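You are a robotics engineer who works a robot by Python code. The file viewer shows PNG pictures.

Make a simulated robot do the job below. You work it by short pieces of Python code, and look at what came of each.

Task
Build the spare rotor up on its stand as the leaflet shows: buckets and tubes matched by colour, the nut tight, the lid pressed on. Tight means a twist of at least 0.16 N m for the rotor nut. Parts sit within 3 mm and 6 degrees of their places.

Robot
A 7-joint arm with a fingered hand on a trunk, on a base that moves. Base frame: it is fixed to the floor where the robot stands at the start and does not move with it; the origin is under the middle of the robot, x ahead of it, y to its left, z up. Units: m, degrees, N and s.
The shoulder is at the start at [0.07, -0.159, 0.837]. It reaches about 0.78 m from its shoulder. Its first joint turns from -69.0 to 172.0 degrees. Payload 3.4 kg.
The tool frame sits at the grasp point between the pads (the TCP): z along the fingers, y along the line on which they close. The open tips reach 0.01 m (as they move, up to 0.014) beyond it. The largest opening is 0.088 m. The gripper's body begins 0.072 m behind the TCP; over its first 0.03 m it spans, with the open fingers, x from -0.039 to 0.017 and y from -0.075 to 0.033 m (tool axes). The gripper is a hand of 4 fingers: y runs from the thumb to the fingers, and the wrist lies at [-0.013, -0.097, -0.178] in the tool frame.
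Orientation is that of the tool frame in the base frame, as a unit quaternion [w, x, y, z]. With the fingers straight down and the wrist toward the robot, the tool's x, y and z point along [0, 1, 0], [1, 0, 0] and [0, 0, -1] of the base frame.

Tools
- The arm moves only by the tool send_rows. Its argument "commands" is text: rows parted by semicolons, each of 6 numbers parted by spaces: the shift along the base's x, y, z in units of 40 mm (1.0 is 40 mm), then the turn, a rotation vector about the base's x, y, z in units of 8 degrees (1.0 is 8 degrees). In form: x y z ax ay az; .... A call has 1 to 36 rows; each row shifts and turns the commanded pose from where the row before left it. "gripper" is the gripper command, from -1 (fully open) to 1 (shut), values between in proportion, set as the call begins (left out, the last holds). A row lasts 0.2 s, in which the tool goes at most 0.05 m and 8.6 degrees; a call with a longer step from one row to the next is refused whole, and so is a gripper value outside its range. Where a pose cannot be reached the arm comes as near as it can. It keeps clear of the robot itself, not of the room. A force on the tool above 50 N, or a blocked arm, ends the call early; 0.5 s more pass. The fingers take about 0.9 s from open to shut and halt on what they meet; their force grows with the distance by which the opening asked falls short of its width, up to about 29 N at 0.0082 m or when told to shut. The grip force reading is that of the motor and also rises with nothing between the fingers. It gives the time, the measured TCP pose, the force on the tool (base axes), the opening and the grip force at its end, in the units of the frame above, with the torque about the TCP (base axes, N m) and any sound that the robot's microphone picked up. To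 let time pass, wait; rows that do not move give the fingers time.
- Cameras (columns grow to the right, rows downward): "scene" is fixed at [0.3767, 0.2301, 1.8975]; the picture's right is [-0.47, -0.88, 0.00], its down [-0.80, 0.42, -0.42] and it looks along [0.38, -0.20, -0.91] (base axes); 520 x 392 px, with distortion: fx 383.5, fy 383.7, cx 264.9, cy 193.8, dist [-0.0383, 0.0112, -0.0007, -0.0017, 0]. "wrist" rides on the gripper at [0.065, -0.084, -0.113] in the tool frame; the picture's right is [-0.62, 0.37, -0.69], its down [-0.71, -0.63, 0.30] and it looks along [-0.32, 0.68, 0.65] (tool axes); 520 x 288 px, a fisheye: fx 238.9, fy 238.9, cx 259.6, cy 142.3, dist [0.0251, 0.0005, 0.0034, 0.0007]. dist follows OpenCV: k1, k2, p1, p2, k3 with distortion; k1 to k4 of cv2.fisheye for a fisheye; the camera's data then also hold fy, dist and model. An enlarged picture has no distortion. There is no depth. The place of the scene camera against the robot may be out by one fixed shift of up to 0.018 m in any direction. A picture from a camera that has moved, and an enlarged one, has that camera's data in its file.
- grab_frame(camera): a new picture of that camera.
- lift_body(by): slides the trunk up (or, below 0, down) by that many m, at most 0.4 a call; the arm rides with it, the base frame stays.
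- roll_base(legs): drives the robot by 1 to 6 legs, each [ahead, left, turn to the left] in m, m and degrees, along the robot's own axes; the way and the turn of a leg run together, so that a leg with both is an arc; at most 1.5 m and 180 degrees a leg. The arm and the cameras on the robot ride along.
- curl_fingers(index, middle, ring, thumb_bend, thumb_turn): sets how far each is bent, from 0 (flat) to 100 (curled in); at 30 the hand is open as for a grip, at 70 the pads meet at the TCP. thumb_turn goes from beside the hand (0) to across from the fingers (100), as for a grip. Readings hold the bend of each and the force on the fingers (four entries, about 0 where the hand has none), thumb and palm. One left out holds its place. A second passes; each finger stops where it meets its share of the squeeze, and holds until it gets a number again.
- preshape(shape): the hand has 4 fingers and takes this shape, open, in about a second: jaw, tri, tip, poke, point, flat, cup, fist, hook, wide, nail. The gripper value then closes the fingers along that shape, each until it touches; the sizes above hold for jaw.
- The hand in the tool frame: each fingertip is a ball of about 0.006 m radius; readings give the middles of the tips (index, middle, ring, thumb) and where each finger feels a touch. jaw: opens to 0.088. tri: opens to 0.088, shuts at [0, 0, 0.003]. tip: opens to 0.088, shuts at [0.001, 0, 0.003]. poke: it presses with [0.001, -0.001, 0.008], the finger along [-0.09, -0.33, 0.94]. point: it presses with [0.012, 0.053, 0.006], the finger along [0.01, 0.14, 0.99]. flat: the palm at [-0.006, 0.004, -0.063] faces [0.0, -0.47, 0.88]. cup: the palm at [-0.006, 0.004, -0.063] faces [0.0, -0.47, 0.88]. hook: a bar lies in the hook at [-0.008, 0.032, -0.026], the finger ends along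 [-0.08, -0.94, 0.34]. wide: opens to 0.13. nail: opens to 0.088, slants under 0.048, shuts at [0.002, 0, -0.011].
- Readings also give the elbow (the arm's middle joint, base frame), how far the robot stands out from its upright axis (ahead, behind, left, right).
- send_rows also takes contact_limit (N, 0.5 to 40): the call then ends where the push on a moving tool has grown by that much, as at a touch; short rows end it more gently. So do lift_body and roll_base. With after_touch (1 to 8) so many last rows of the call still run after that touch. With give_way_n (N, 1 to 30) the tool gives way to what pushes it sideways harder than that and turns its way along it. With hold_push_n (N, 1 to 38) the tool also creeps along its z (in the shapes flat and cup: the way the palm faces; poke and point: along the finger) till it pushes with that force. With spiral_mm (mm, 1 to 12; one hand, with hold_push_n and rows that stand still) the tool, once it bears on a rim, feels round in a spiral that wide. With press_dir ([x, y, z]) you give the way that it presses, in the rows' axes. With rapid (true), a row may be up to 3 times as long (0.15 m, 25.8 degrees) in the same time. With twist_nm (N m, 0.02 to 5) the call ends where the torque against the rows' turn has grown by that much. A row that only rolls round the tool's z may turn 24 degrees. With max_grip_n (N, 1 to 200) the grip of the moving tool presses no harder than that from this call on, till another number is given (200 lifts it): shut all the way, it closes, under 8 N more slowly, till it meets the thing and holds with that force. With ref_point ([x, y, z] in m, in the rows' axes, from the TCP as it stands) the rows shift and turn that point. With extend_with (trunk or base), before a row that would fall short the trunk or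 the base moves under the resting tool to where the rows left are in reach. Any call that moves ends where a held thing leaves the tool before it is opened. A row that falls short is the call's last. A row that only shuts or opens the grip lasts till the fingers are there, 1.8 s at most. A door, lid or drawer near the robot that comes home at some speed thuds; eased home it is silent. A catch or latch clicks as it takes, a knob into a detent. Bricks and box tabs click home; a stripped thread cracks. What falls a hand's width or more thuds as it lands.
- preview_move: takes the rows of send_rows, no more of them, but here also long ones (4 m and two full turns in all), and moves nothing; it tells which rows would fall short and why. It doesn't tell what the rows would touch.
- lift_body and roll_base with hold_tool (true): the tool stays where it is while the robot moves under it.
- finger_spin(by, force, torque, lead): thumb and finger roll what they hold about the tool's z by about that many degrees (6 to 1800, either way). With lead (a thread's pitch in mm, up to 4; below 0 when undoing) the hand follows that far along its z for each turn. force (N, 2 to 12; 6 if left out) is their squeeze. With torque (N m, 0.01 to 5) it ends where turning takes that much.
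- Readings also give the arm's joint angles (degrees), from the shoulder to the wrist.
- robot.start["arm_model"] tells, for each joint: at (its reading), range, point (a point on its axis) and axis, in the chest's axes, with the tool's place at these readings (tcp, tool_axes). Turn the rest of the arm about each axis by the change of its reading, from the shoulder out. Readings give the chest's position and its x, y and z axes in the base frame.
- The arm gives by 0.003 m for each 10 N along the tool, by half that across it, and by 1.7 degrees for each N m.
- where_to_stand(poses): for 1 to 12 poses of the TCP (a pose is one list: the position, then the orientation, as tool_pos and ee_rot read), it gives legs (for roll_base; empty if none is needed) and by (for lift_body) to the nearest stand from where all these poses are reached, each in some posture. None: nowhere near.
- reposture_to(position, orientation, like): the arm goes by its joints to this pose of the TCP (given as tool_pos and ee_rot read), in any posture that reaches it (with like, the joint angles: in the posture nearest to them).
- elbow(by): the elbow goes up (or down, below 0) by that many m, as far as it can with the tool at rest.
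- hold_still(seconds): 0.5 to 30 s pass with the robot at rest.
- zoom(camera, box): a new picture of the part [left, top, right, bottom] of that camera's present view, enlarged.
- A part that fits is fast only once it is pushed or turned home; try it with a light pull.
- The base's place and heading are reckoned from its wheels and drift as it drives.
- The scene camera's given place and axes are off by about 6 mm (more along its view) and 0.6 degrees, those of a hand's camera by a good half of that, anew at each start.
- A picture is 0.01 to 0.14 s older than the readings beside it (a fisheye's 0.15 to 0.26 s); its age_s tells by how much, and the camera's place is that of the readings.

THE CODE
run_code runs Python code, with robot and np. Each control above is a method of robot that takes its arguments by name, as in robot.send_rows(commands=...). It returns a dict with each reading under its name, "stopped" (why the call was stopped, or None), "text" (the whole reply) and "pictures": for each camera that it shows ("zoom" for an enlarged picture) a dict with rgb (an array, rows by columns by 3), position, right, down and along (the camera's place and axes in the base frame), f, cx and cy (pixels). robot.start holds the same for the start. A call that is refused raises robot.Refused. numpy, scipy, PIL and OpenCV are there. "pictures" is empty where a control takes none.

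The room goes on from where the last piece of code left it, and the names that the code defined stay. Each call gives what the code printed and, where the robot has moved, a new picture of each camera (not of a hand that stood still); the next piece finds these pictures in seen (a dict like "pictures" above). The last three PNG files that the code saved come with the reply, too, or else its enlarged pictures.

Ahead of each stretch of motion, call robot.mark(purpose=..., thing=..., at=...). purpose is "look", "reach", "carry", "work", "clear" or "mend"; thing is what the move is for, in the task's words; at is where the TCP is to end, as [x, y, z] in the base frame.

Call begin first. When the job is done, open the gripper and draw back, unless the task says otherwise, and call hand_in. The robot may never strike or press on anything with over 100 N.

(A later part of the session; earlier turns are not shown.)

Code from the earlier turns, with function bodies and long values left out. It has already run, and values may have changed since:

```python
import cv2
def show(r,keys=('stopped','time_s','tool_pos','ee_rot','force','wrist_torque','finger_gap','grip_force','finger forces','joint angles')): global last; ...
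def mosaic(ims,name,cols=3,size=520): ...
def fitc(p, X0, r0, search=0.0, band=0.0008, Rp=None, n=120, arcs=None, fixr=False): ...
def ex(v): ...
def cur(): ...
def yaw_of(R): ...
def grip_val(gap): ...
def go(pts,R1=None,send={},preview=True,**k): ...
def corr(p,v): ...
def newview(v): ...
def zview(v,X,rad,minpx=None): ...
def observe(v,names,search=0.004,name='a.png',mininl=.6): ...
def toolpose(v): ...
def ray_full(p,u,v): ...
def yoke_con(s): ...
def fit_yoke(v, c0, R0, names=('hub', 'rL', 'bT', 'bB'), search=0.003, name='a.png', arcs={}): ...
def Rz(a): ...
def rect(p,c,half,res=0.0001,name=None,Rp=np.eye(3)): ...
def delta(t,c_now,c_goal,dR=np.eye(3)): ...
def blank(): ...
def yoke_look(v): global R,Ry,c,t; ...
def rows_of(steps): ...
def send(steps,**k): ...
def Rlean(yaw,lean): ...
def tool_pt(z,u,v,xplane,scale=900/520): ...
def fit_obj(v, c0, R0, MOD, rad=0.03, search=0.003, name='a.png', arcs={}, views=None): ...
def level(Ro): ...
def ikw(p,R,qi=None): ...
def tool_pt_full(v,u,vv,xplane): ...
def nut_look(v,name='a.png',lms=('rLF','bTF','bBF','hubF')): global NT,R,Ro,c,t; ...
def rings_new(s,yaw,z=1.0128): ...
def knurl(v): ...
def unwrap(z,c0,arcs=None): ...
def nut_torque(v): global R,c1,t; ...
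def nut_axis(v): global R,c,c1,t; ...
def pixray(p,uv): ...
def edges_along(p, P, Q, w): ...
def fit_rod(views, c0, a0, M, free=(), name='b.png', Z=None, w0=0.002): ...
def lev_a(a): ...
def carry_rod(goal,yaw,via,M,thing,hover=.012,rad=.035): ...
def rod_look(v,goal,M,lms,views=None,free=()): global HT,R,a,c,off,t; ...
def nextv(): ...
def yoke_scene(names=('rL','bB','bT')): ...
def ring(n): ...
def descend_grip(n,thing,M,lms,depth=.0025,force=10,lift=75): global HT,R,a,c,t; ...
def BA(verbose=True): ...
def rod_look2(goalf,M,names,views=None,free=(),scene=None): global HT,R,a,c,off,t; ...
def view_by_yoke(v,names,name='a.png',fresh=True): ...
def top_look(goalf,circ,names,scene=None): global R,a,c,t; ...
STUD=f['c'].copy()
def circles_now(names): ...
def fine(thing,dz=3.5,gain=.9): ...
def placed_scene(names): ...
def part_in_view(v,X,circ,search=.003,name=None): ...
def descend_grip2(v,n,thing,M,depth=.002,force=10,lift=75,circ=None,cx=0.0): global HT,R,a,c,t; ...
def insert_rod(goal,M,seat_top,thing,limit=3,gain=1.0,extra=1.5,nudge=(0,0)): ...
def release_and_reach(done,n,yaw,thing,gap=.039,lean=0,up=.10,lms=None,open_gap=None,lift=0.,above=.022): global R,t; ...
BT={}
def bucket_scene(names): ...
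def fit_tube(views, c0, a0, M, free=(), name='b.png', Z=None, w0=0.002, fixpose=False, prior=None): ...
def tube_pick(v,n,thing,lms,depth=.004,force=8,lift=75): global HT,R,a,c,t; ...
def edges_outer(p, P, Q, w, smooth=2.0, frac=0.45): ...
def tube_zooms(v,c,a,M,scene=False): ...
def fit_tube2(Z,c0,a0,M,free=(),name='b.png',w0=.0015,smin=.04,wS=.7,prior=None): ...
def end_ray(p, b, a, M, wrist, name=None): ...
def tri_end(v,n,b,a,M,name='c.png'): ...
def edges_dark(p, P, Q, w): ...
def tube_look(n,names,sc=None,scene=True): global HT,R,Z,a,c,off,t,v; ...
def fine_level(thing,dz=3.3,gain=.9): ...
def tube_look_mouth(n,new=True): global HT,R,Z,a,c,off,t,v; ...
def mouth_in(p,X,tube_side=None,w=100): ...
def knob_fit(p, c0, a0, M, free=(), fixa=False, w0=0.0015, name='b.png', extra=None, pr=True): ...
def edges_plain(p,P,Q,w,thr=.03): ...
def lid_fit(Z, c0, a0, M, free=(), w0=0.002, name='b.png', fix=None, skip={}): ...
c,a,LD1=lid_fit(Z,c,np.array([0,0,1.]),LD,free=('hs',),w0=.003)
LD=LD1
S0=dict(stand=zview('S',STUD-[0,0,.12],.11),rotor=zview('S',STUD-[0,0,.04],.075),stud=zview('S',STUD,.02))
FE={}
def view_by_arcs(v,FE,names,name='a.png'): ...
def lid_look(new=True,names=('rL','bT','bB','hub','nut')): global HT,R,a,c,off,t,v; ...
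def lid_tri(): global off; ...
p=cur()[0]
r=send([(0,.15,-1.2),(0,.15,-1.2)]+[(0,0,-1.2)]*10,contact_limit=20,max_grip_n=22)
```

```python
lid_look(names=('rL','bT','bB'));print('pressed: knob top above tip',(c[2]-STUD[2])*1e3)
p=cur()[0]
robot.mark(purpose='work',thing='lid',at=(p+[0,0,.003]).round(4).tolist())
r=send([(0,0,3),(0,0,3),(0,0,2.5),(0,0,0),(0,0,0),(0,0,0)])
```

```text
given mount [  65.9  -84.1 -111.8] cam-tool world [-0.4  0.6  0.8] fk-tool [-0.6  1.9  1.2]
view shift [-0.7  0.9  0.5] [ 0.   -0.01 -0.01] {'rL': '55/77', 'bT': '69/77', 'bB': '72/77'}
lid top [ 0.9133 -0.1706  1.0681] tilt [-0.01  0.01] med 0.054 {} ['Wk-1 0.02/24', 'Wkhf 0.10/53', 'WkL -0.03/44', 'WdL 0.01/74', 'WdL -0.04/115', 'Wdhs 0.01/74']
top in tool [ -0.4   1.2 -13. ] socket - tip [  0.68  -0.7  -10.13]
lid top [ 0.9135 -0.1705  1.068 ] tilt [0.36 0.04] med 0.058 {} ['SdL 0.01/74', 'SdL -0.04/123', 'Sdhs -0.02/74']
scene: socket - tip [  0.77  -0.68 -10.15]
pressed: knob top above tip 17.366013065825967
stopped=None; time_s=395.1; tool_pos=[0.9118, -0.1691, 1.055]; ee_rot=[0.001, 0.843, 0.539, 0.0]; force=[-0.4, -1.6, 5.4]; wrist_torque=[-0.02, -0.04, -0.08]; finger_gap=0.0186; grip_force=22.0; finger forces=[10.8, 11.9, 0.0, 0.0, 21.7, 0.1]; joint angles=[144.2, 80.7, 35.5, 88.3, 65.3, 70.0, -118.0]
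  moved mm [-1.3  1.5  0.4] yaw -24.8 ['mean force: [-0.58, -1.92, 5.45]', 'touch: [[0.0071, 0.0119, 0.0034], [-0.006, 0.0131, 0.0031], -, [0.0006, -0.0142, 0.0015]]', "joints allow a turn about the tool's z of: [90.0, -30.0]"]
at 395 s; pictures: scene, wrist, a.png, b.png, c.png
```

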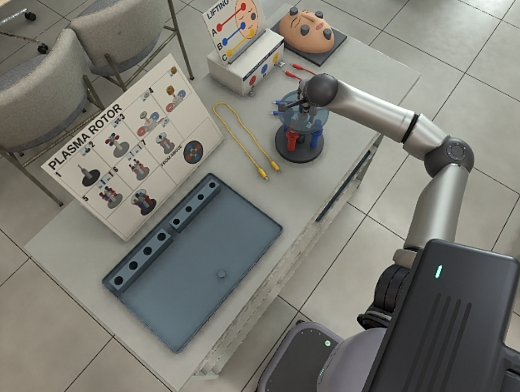

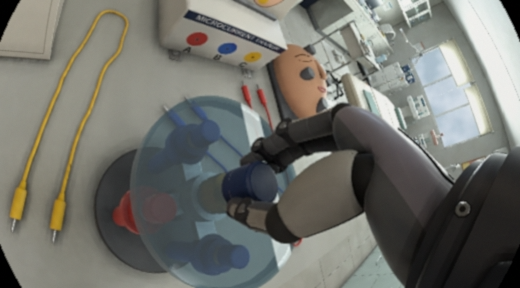

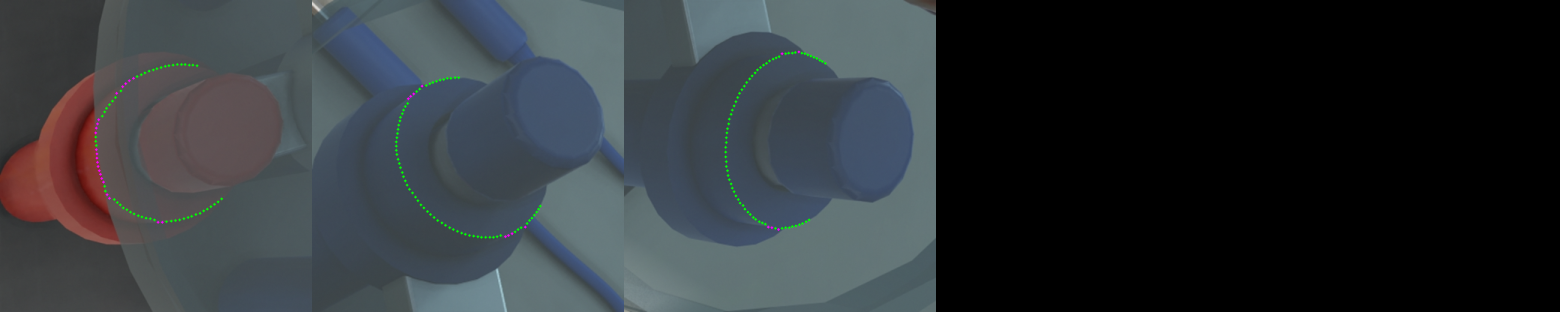

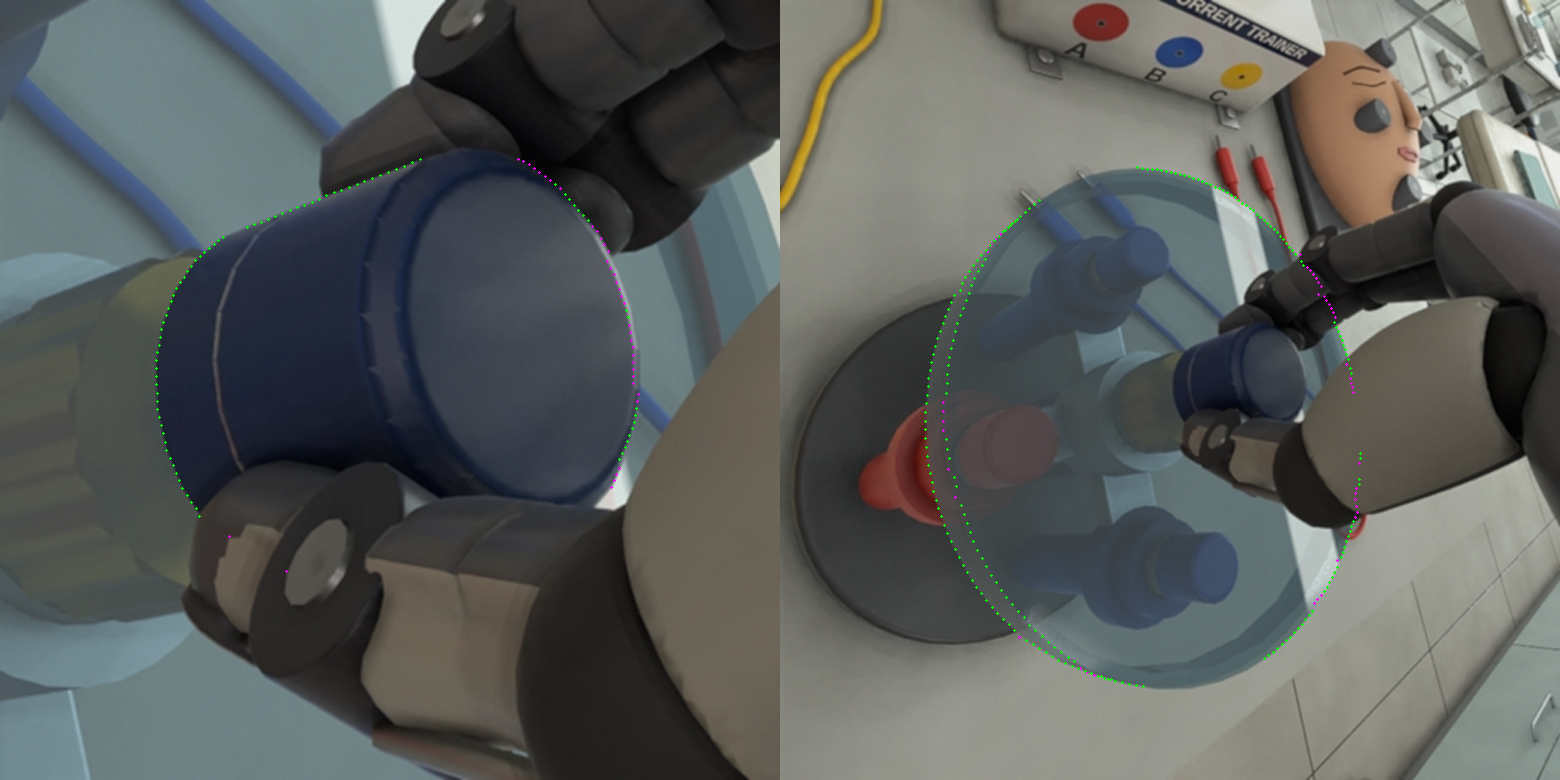

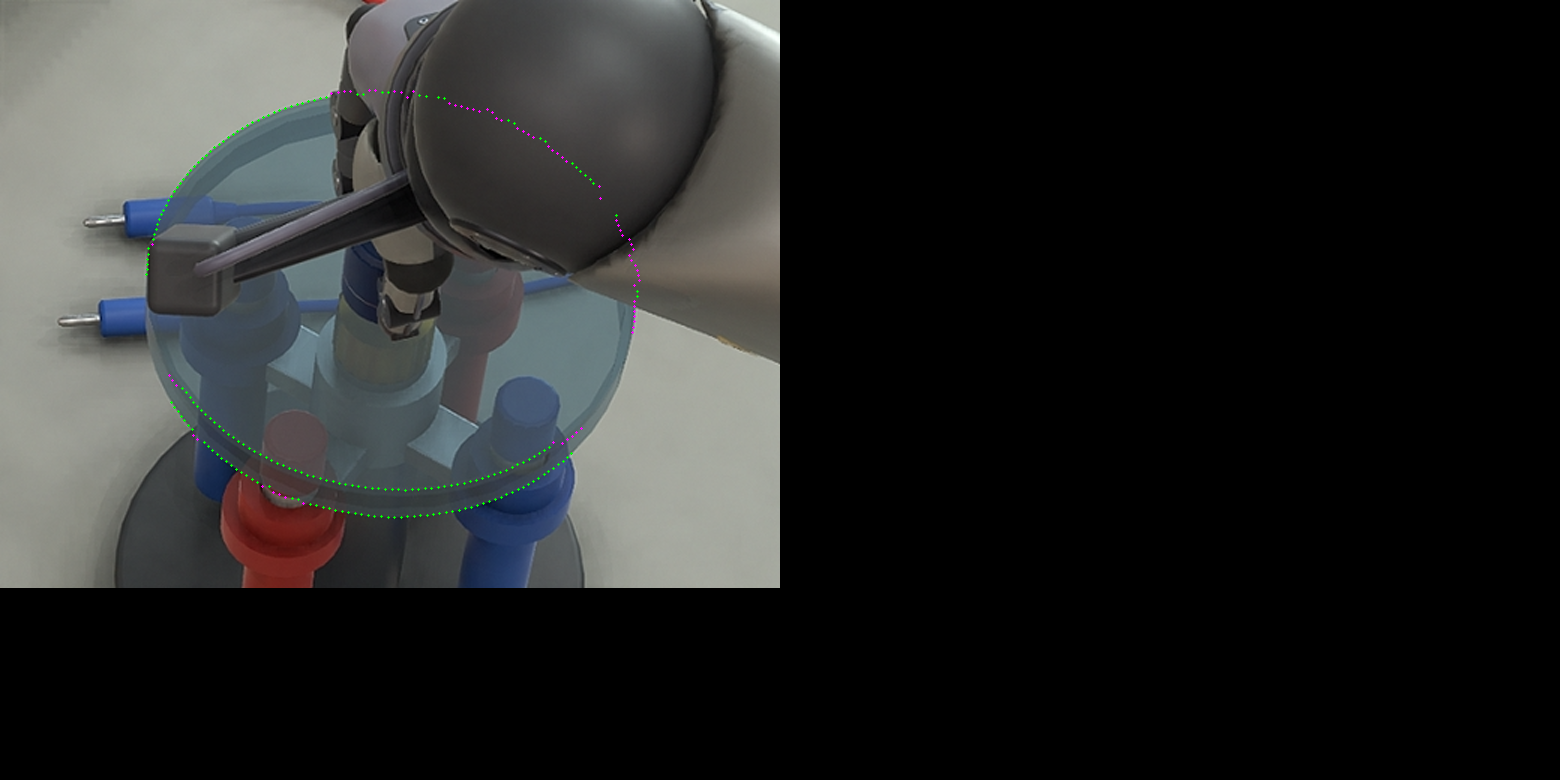

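```python
r=send([(0,0,2),(0,0,2),(0,0,1.8),(0,0,0),(0,0,0),(0,0,0),(0,0,0)])
lid_look(names=('rL','bT','bB'));print('pulled: knob top above tip',(c[2]-STUD[2])*1e3)
```

```text
stopped=None; time_s=396.6; tool_pos=[0.9125, -0.1709, 1.0575]; ee_rot=[0.0, 0.843, 0.538, -0.002]; force=[-1.2, -1.2, -2.6]; wrist_torque=[0.0, -0.04, -0.07]; finger_gap=0.0184; grip_force=22.2; finger forces=[9.7, 10.6, 0.0, 0.0, 21.1, 0.0]; joint angles=[144.4, 80.7, 35.6, 88.3, 65.5, 70.4, -118.3]
  moved mm [ 0.7 -1.8  2.5] yaw -24.9 ['mean force: [-1.58, -0.28, -2.1]', 'touch: [[0.0073, 0.0119, 0.0025], [-0.0063, 0.0118, 0.0035], -, [0.0002, -0.0137, 0.0018]]', "joints allow a turn about the tool's z of: [90.0, -30.0]"]
given mount [  65.3  -84.6 -110. ] cam-tool world [-1.   0.3 -1. ] fk-tool [-0.9  0.1 -0.3]
view shift [-0.1  0.3 -1.2] [ 0.   -0.    0.08] {'rL': '62/77', 'bT': '69/77', 'bB': '70/77'}
lid top [ 0.9133 -0.1706  1.0681] tilt [ 0.08 -0.1 ] med 0.061 {} ['Wk-1 0.02/24', 'Wkhf 0.11/53', 'WkL 0.01/47', 'WdL 0.01/74', 'WdL -0.07/116', 'Wdhs -0.01/74']
top in tool [  0.3   0.7 -11.8] socket - tip [  0.65  -0.67 -10.09]
lid top [ 0.9136 -0.1705  1.0681] tilt [0.28 0.67] med 0.057 {} ['SdL -0.02/74', 'SdL -0.01/123', 'Sdhs 0.01/74']
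scene: socket - tip [  0.88  -1.   -10.09]
pulled: knob top above tip 17.410820132558236
at 397 s; pictures: scene, wrist, a.png, b.png, c.png
```

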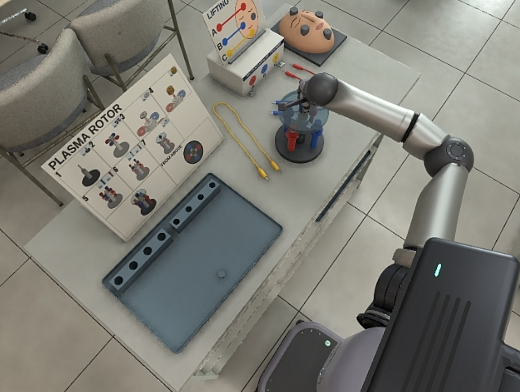

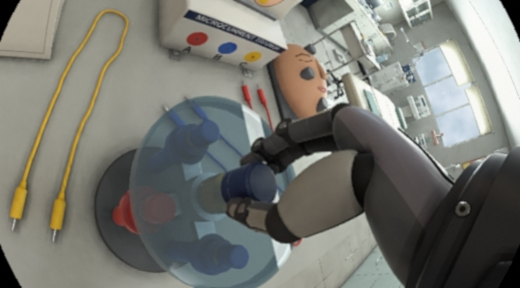

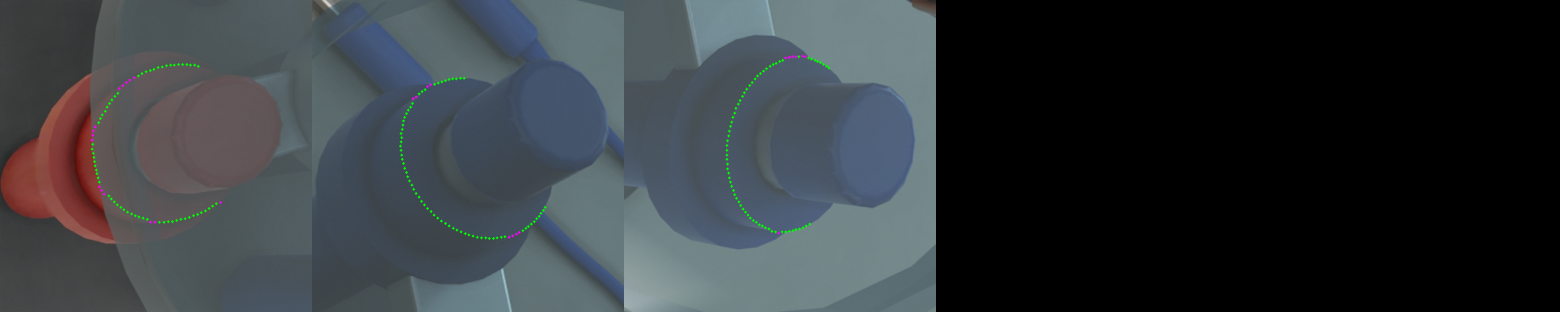

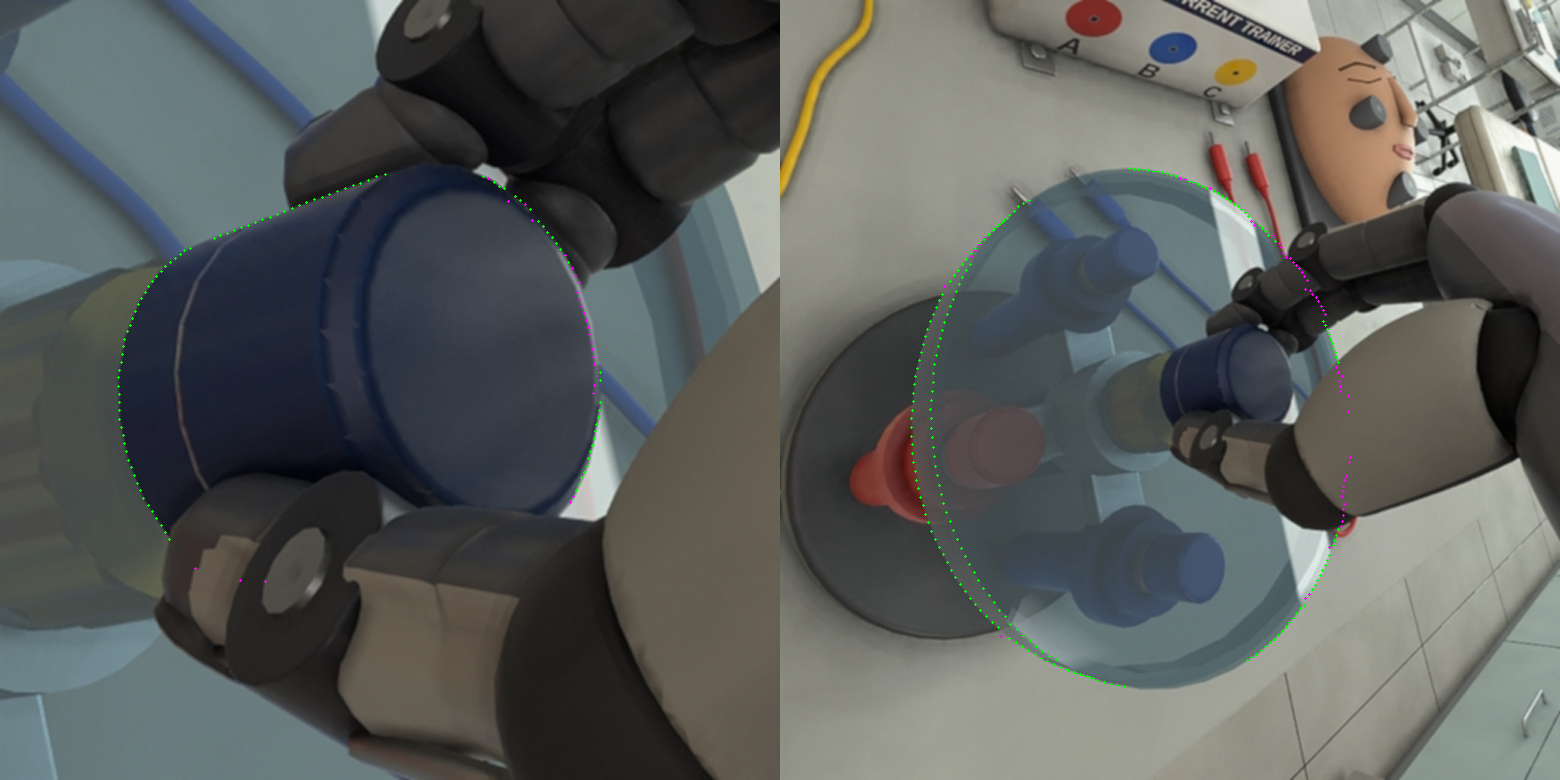

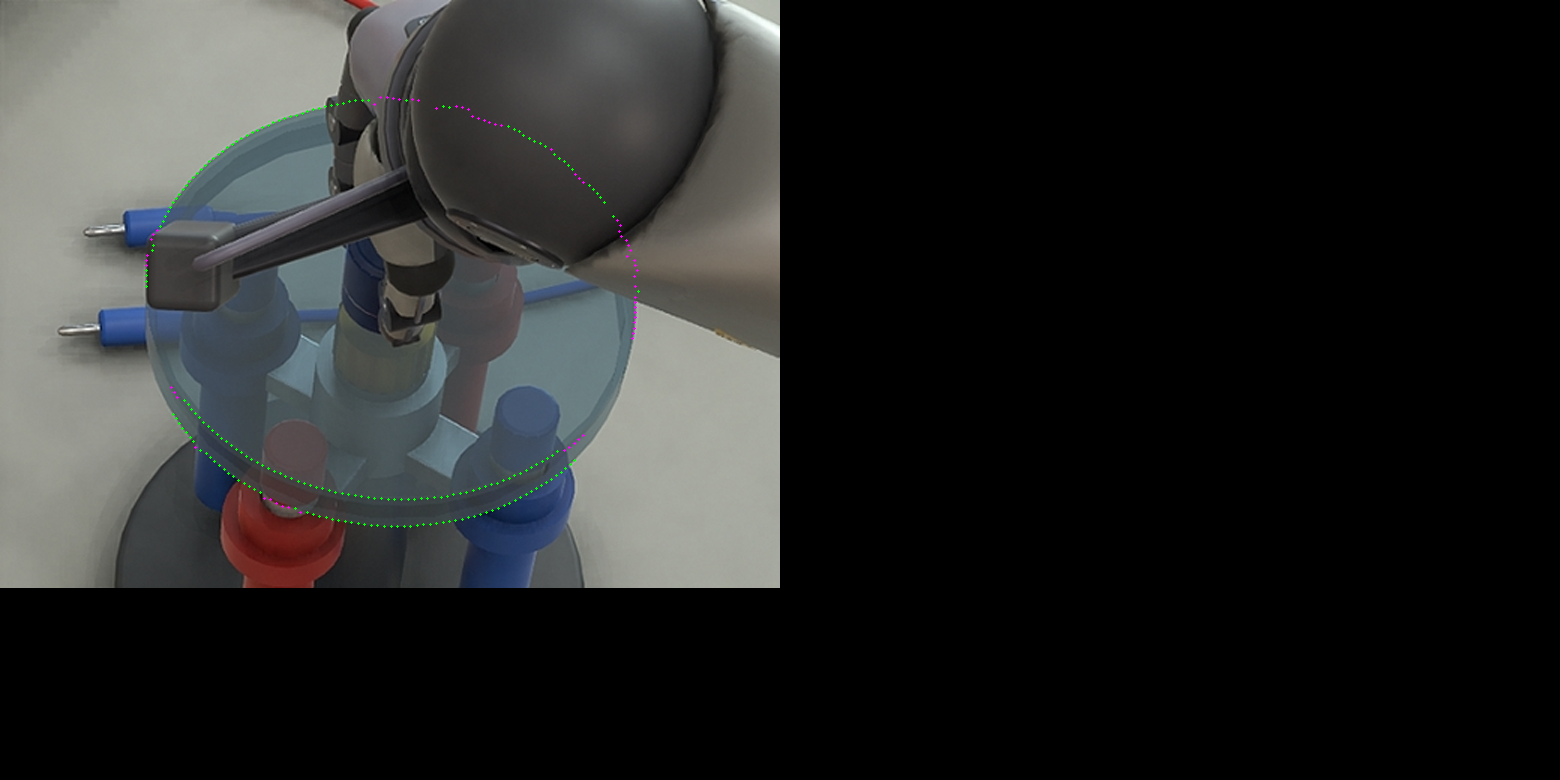

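```python
p=cur()[0];tgt=np.array([.865,-.235,1.19])
robot.mark(purpose='clear',thing='lid',at=tgt.tolist())
r=send([(0,0,0)],gripper=grip_val(.05))
r=go([[p[0],p[1],1.13],tgt],None,send=dict(gripper=-1),vmax=.03,rad=.035)
show(robot.hold_still(seconds=.6));print(last['text'][-300:])
v=nextv();newview(v)
mosaic([zview('S',STUD-[0,0,.06],.12)['rgb'],zview(v,STUD-[0,0,.05],.11)['rgb']],'a.png',2,780)
```

```text
stopped=None; time_s=398.0; tool_pos=[0.9131, -0.1698, 1.0579]; ee_rot=[-0.001, 0.841, 0.54, -0.002]; force=[0.5, -0.8, -0.2]; wrist_torque=[0.03, -0.02, -0.01]; finger_gap=0.0488; grip_force=0.0; finger forces=[0.1, 0.0, 0.0, 0.0, 0.0, 0.0]; joint angles=[144.4, 80.6, 35.6, 88.1, 65.7, 70.4, -118.5]
  moved mm [0.6 1.1 0.4] yaw -24.6 ['mean force: [-0.49, -0.37, -1.03]', "joints allow a turn about the tool's z of: [90.0, -30.0]"]
stopped=None; time_s=400.9; tool_pos=[0.8649, -0.2349, 1.1906]; ee_rot=[-0.001, 0.841, 0.54, -0.002]; force=[-0.3, 0.9, -0.1]; wrist_torque=[-0.01, 0.0, 0.0]; finger_gap=0.0881; grip_force=0.1; finger forces=[0.0, 0.0, 0.1, 0.0, 0.1, 0.0]; joint angles=[158.7, 88.3, 52.3, 86.7, 62.3, 94.8, -138.9]
  rows 8 miss mm [-0.1  0.1  0.6] yaw -24.6 tilt [-0.25 -0.03] ["joints allow a turn about the tool's z of: [100.0, -30.0]"]
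stopped=None; time_s=401.5; tool_pos=[0.865, -0.2347, 1.1906]; ee_rot=[-0.001, 0.841, 0.54, -0.002]; force=[-0.4, 0.3, -0.4]; wrist_torque=[0.0, 0.01, 0.01]; finger_gap=0.0881; grip_force=0.1; finger forces=[0.0, 0.0, 0.1, 0.1, 0.0, 0.1]; joint angles=[158.7, 88.2, 52.3, 86.7, 62.3, 94.7, -138.9]
-138.9]
elbow: [0.5321, -0.2857, 1.2212]
trunk travel left (down, up): [-0.819, 0.021]
robot x, y, heading: [0.242, 0.0605, 27.6]
stands out: [0.461, 0.245, 0.262, 0.607]
chest position: [0.2432, 0.0562, 1.1963]
chest axes: [[0.8864, 0.4628, -0.0001], [-0.4628, 0.8864, 0.002], [0.001, -0.0017, 1.0]]
given mount [  64.7  -83.6 -111. ] cam-tool world [-0.4 -0.7  0. ] fk-tool [-1.5  1.   1.2]
at 401 s; pictures: scene, wrist, a.png
```

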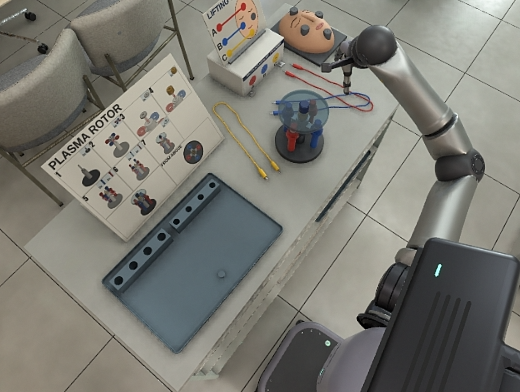

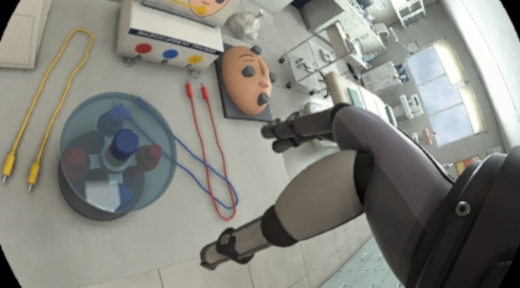

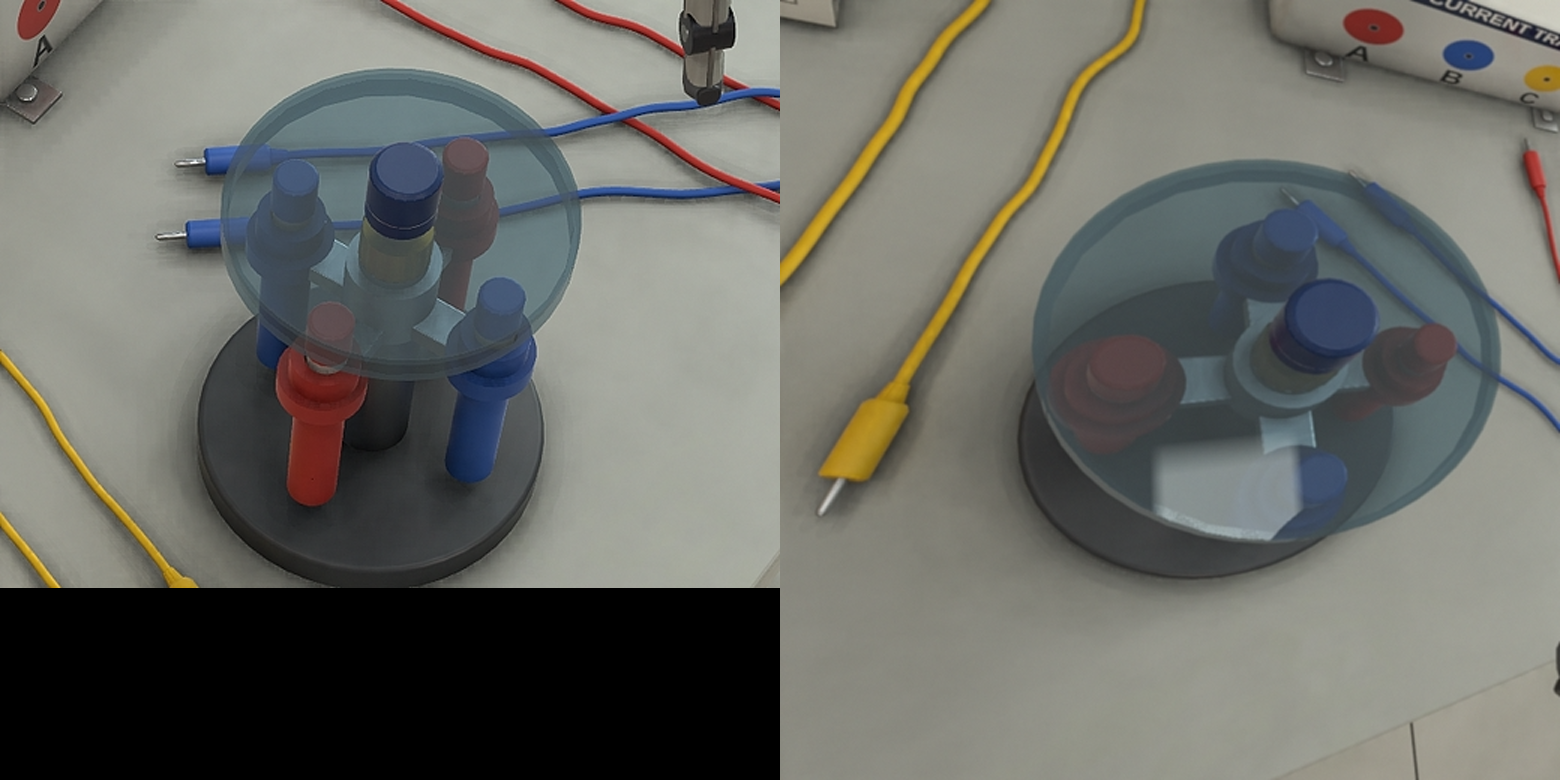

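```python
c0=np.array([.9131,-.1704,1.0683])
cs,as_,_=lid_fit({'Sd':zview('S',c0-[0,0,.028],.085),'Sk':zview('S',c0-[0,0,.012],.025)},c0,np.array([0,0,1.]),LD,w0=.0015,name=None,fix=lambda cc,aa:np.r_[(cc[2]-c0[2])*3])
print('lid top - stud tip',((cs-STUD)*1e3).round(1))
p=zview('S',STUD-[0,0,.04],.075);P={}
for n in ('rL','rR','bT','bB'):
    az=np.degrees(np.arctan2(*(p['position']-BT[n])[[1,0]]));f=fitc(p,FE[n][0],.01389,arcs=[(az-100,az+100)],band=.0008,fixr=True);P[n]=f['c']
    print(n,'moved since before the lid',((f['c']-FE[n][0])*1e3).round(2),round(f['inl'],2),'az %.1f'%np.degrees(np.arctan2(*(f['c']-STUD)[[1,0]])))
print('rotor yaw',np.degrees(np.arctan2(*(P['rL']-P['rR'])[[1,0]])).round(1),(np.degrees(np.arctan2(*(P['bT']-P['bB'])[[1,0]]))+90).round(1))
for n in ('rL','rR','bT','bB'):
    f=fitc(S0['rotor'],FE[n][0]+[0,0,.0228],.009,search=.002);print(n,'cap top over bucket axis at +22.8 mm',((f['c']-FE[n][0])*1e3).round(1))
a0=robot.start['pictures']['scene']['rgb'];a1=robot.grab_frame(camera='scene')['pictures']['scene']['rgb']
mosaic([a0,a1],'a.png',2,780)
def nut_pic(z): return z['rgb']
mosaic([S0['stud']['rgb'],cv2.convertScaleAbs(zview('S',STUD,.02)['rgb'],alpha=1.6,beta=-40)],'b.png',2,780)
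```

```text
lid top [ 0.916  -0.1724  1.0636] tilt [-0.15  0.12] med 0.036 {} ['SdL -0.04/74', 'SdL 0.00/128', 'Sdhs 0.01/74', 'Sk1 0.00/24', 'Sk-1 -0.05/24', 'SkL 0.01/61']
lid top - stud tip [ 3.4 -2.6 12.9]
rL moved since before the lid [-0.08  0.04  0.  ] 0.84 az 116.5
rR moved since before the lid [-0.1  -0.25  0.  ] 0.73 az -65.0
bT moved since before the lid [ 0.   -0.01  0.  ] 0.88 az 25.0
bB moved since before the lid [-0.02 -0.01  0.  ] 0.73 az -153.7
rotor yaw 115.8 115.6
rL cap top over bucket axis at +22.8 mm [-0.1 -0.5 22.8]
rR cap top over bucket axis at +22.8 mm [ 0.3 -0.2 22.8]
bT cap top over bucket axis at +22.8 mm [-0.1 -0.6 22.8]
bB cap top over bucket axis at +22.8 mm [ 0.5  0.4 22.8]
at 401 s; pictures: a.png, b.png
```

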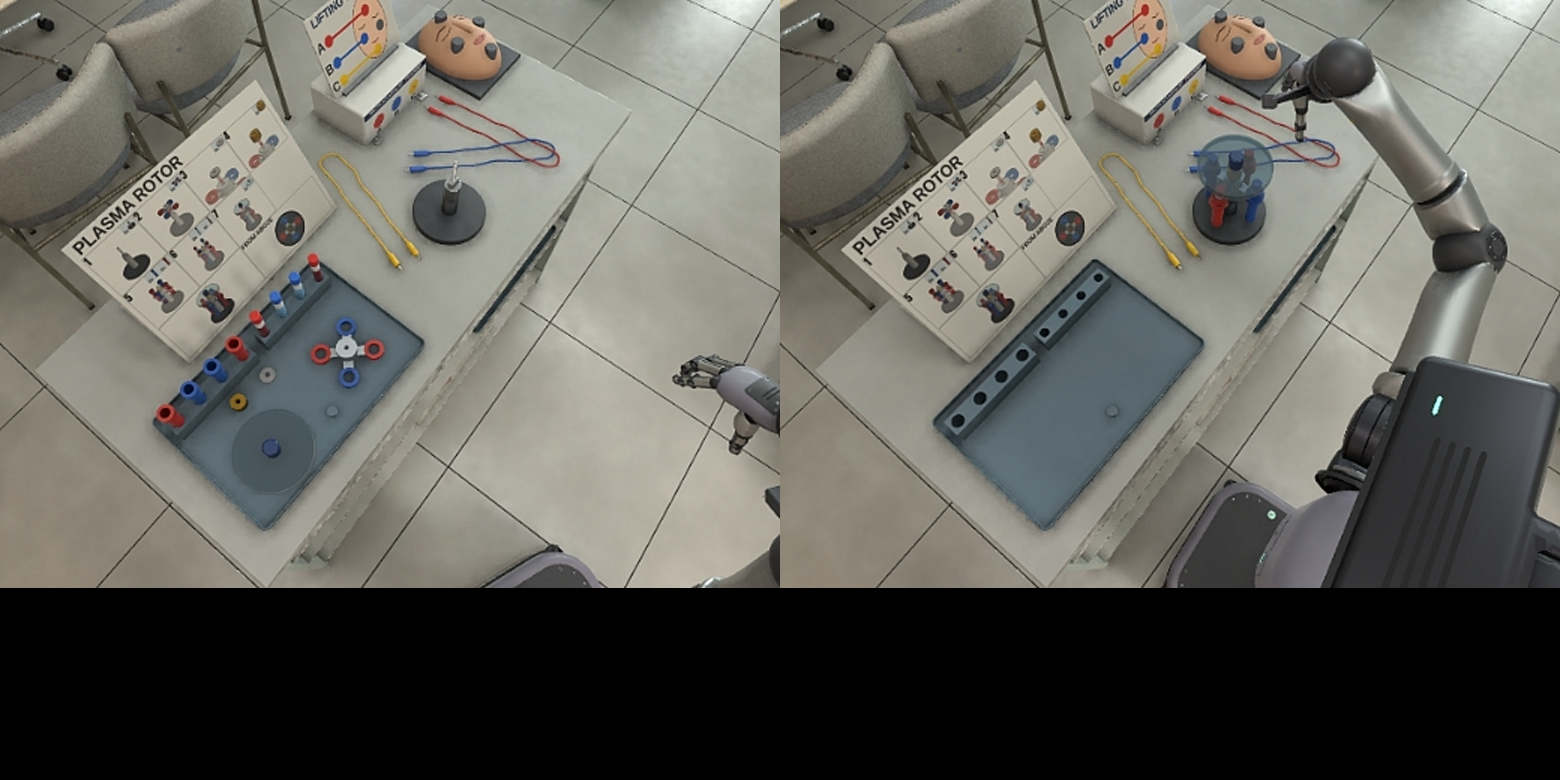

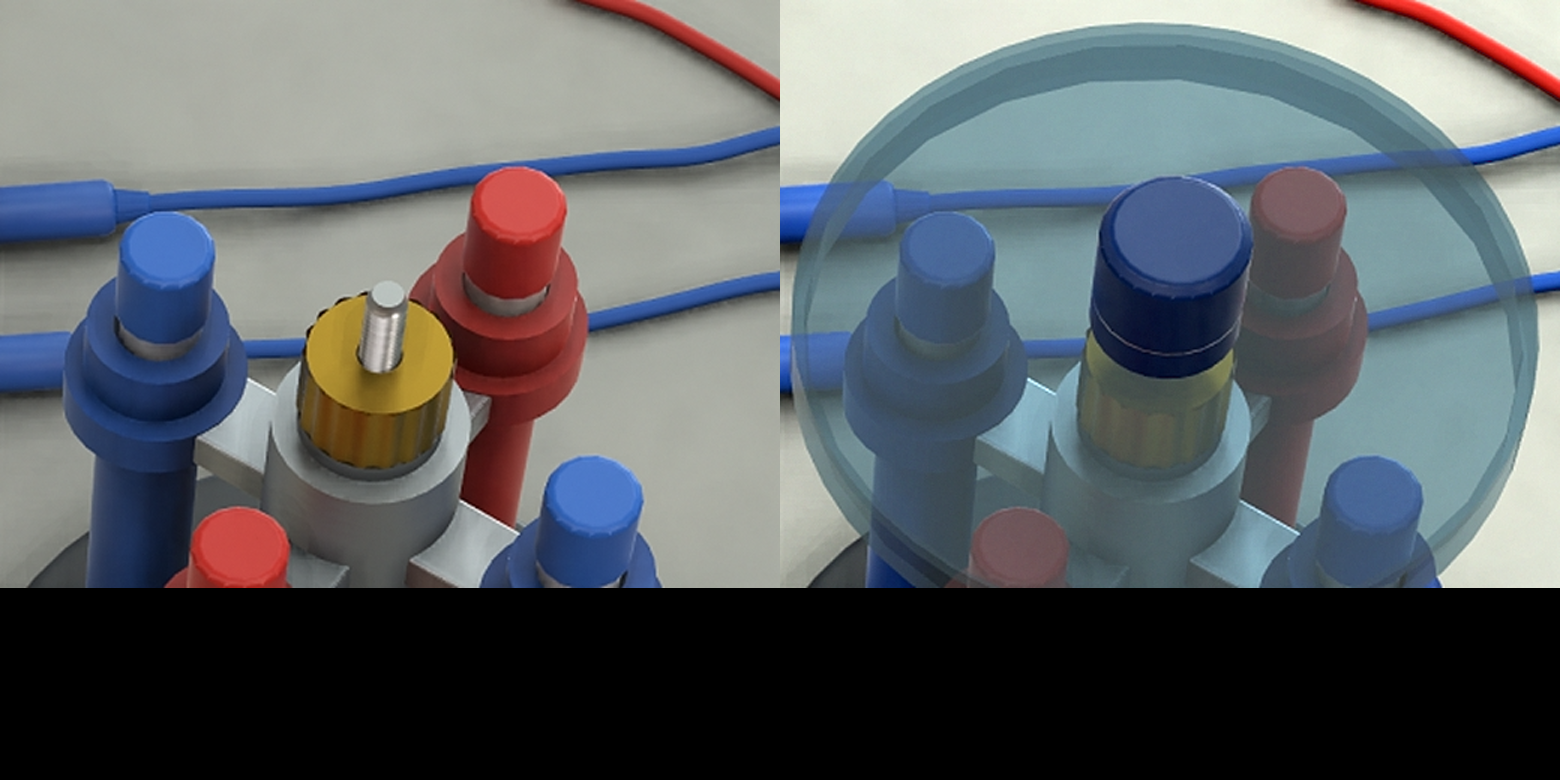

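Request:
hand_in()

```text
Handed in.
```

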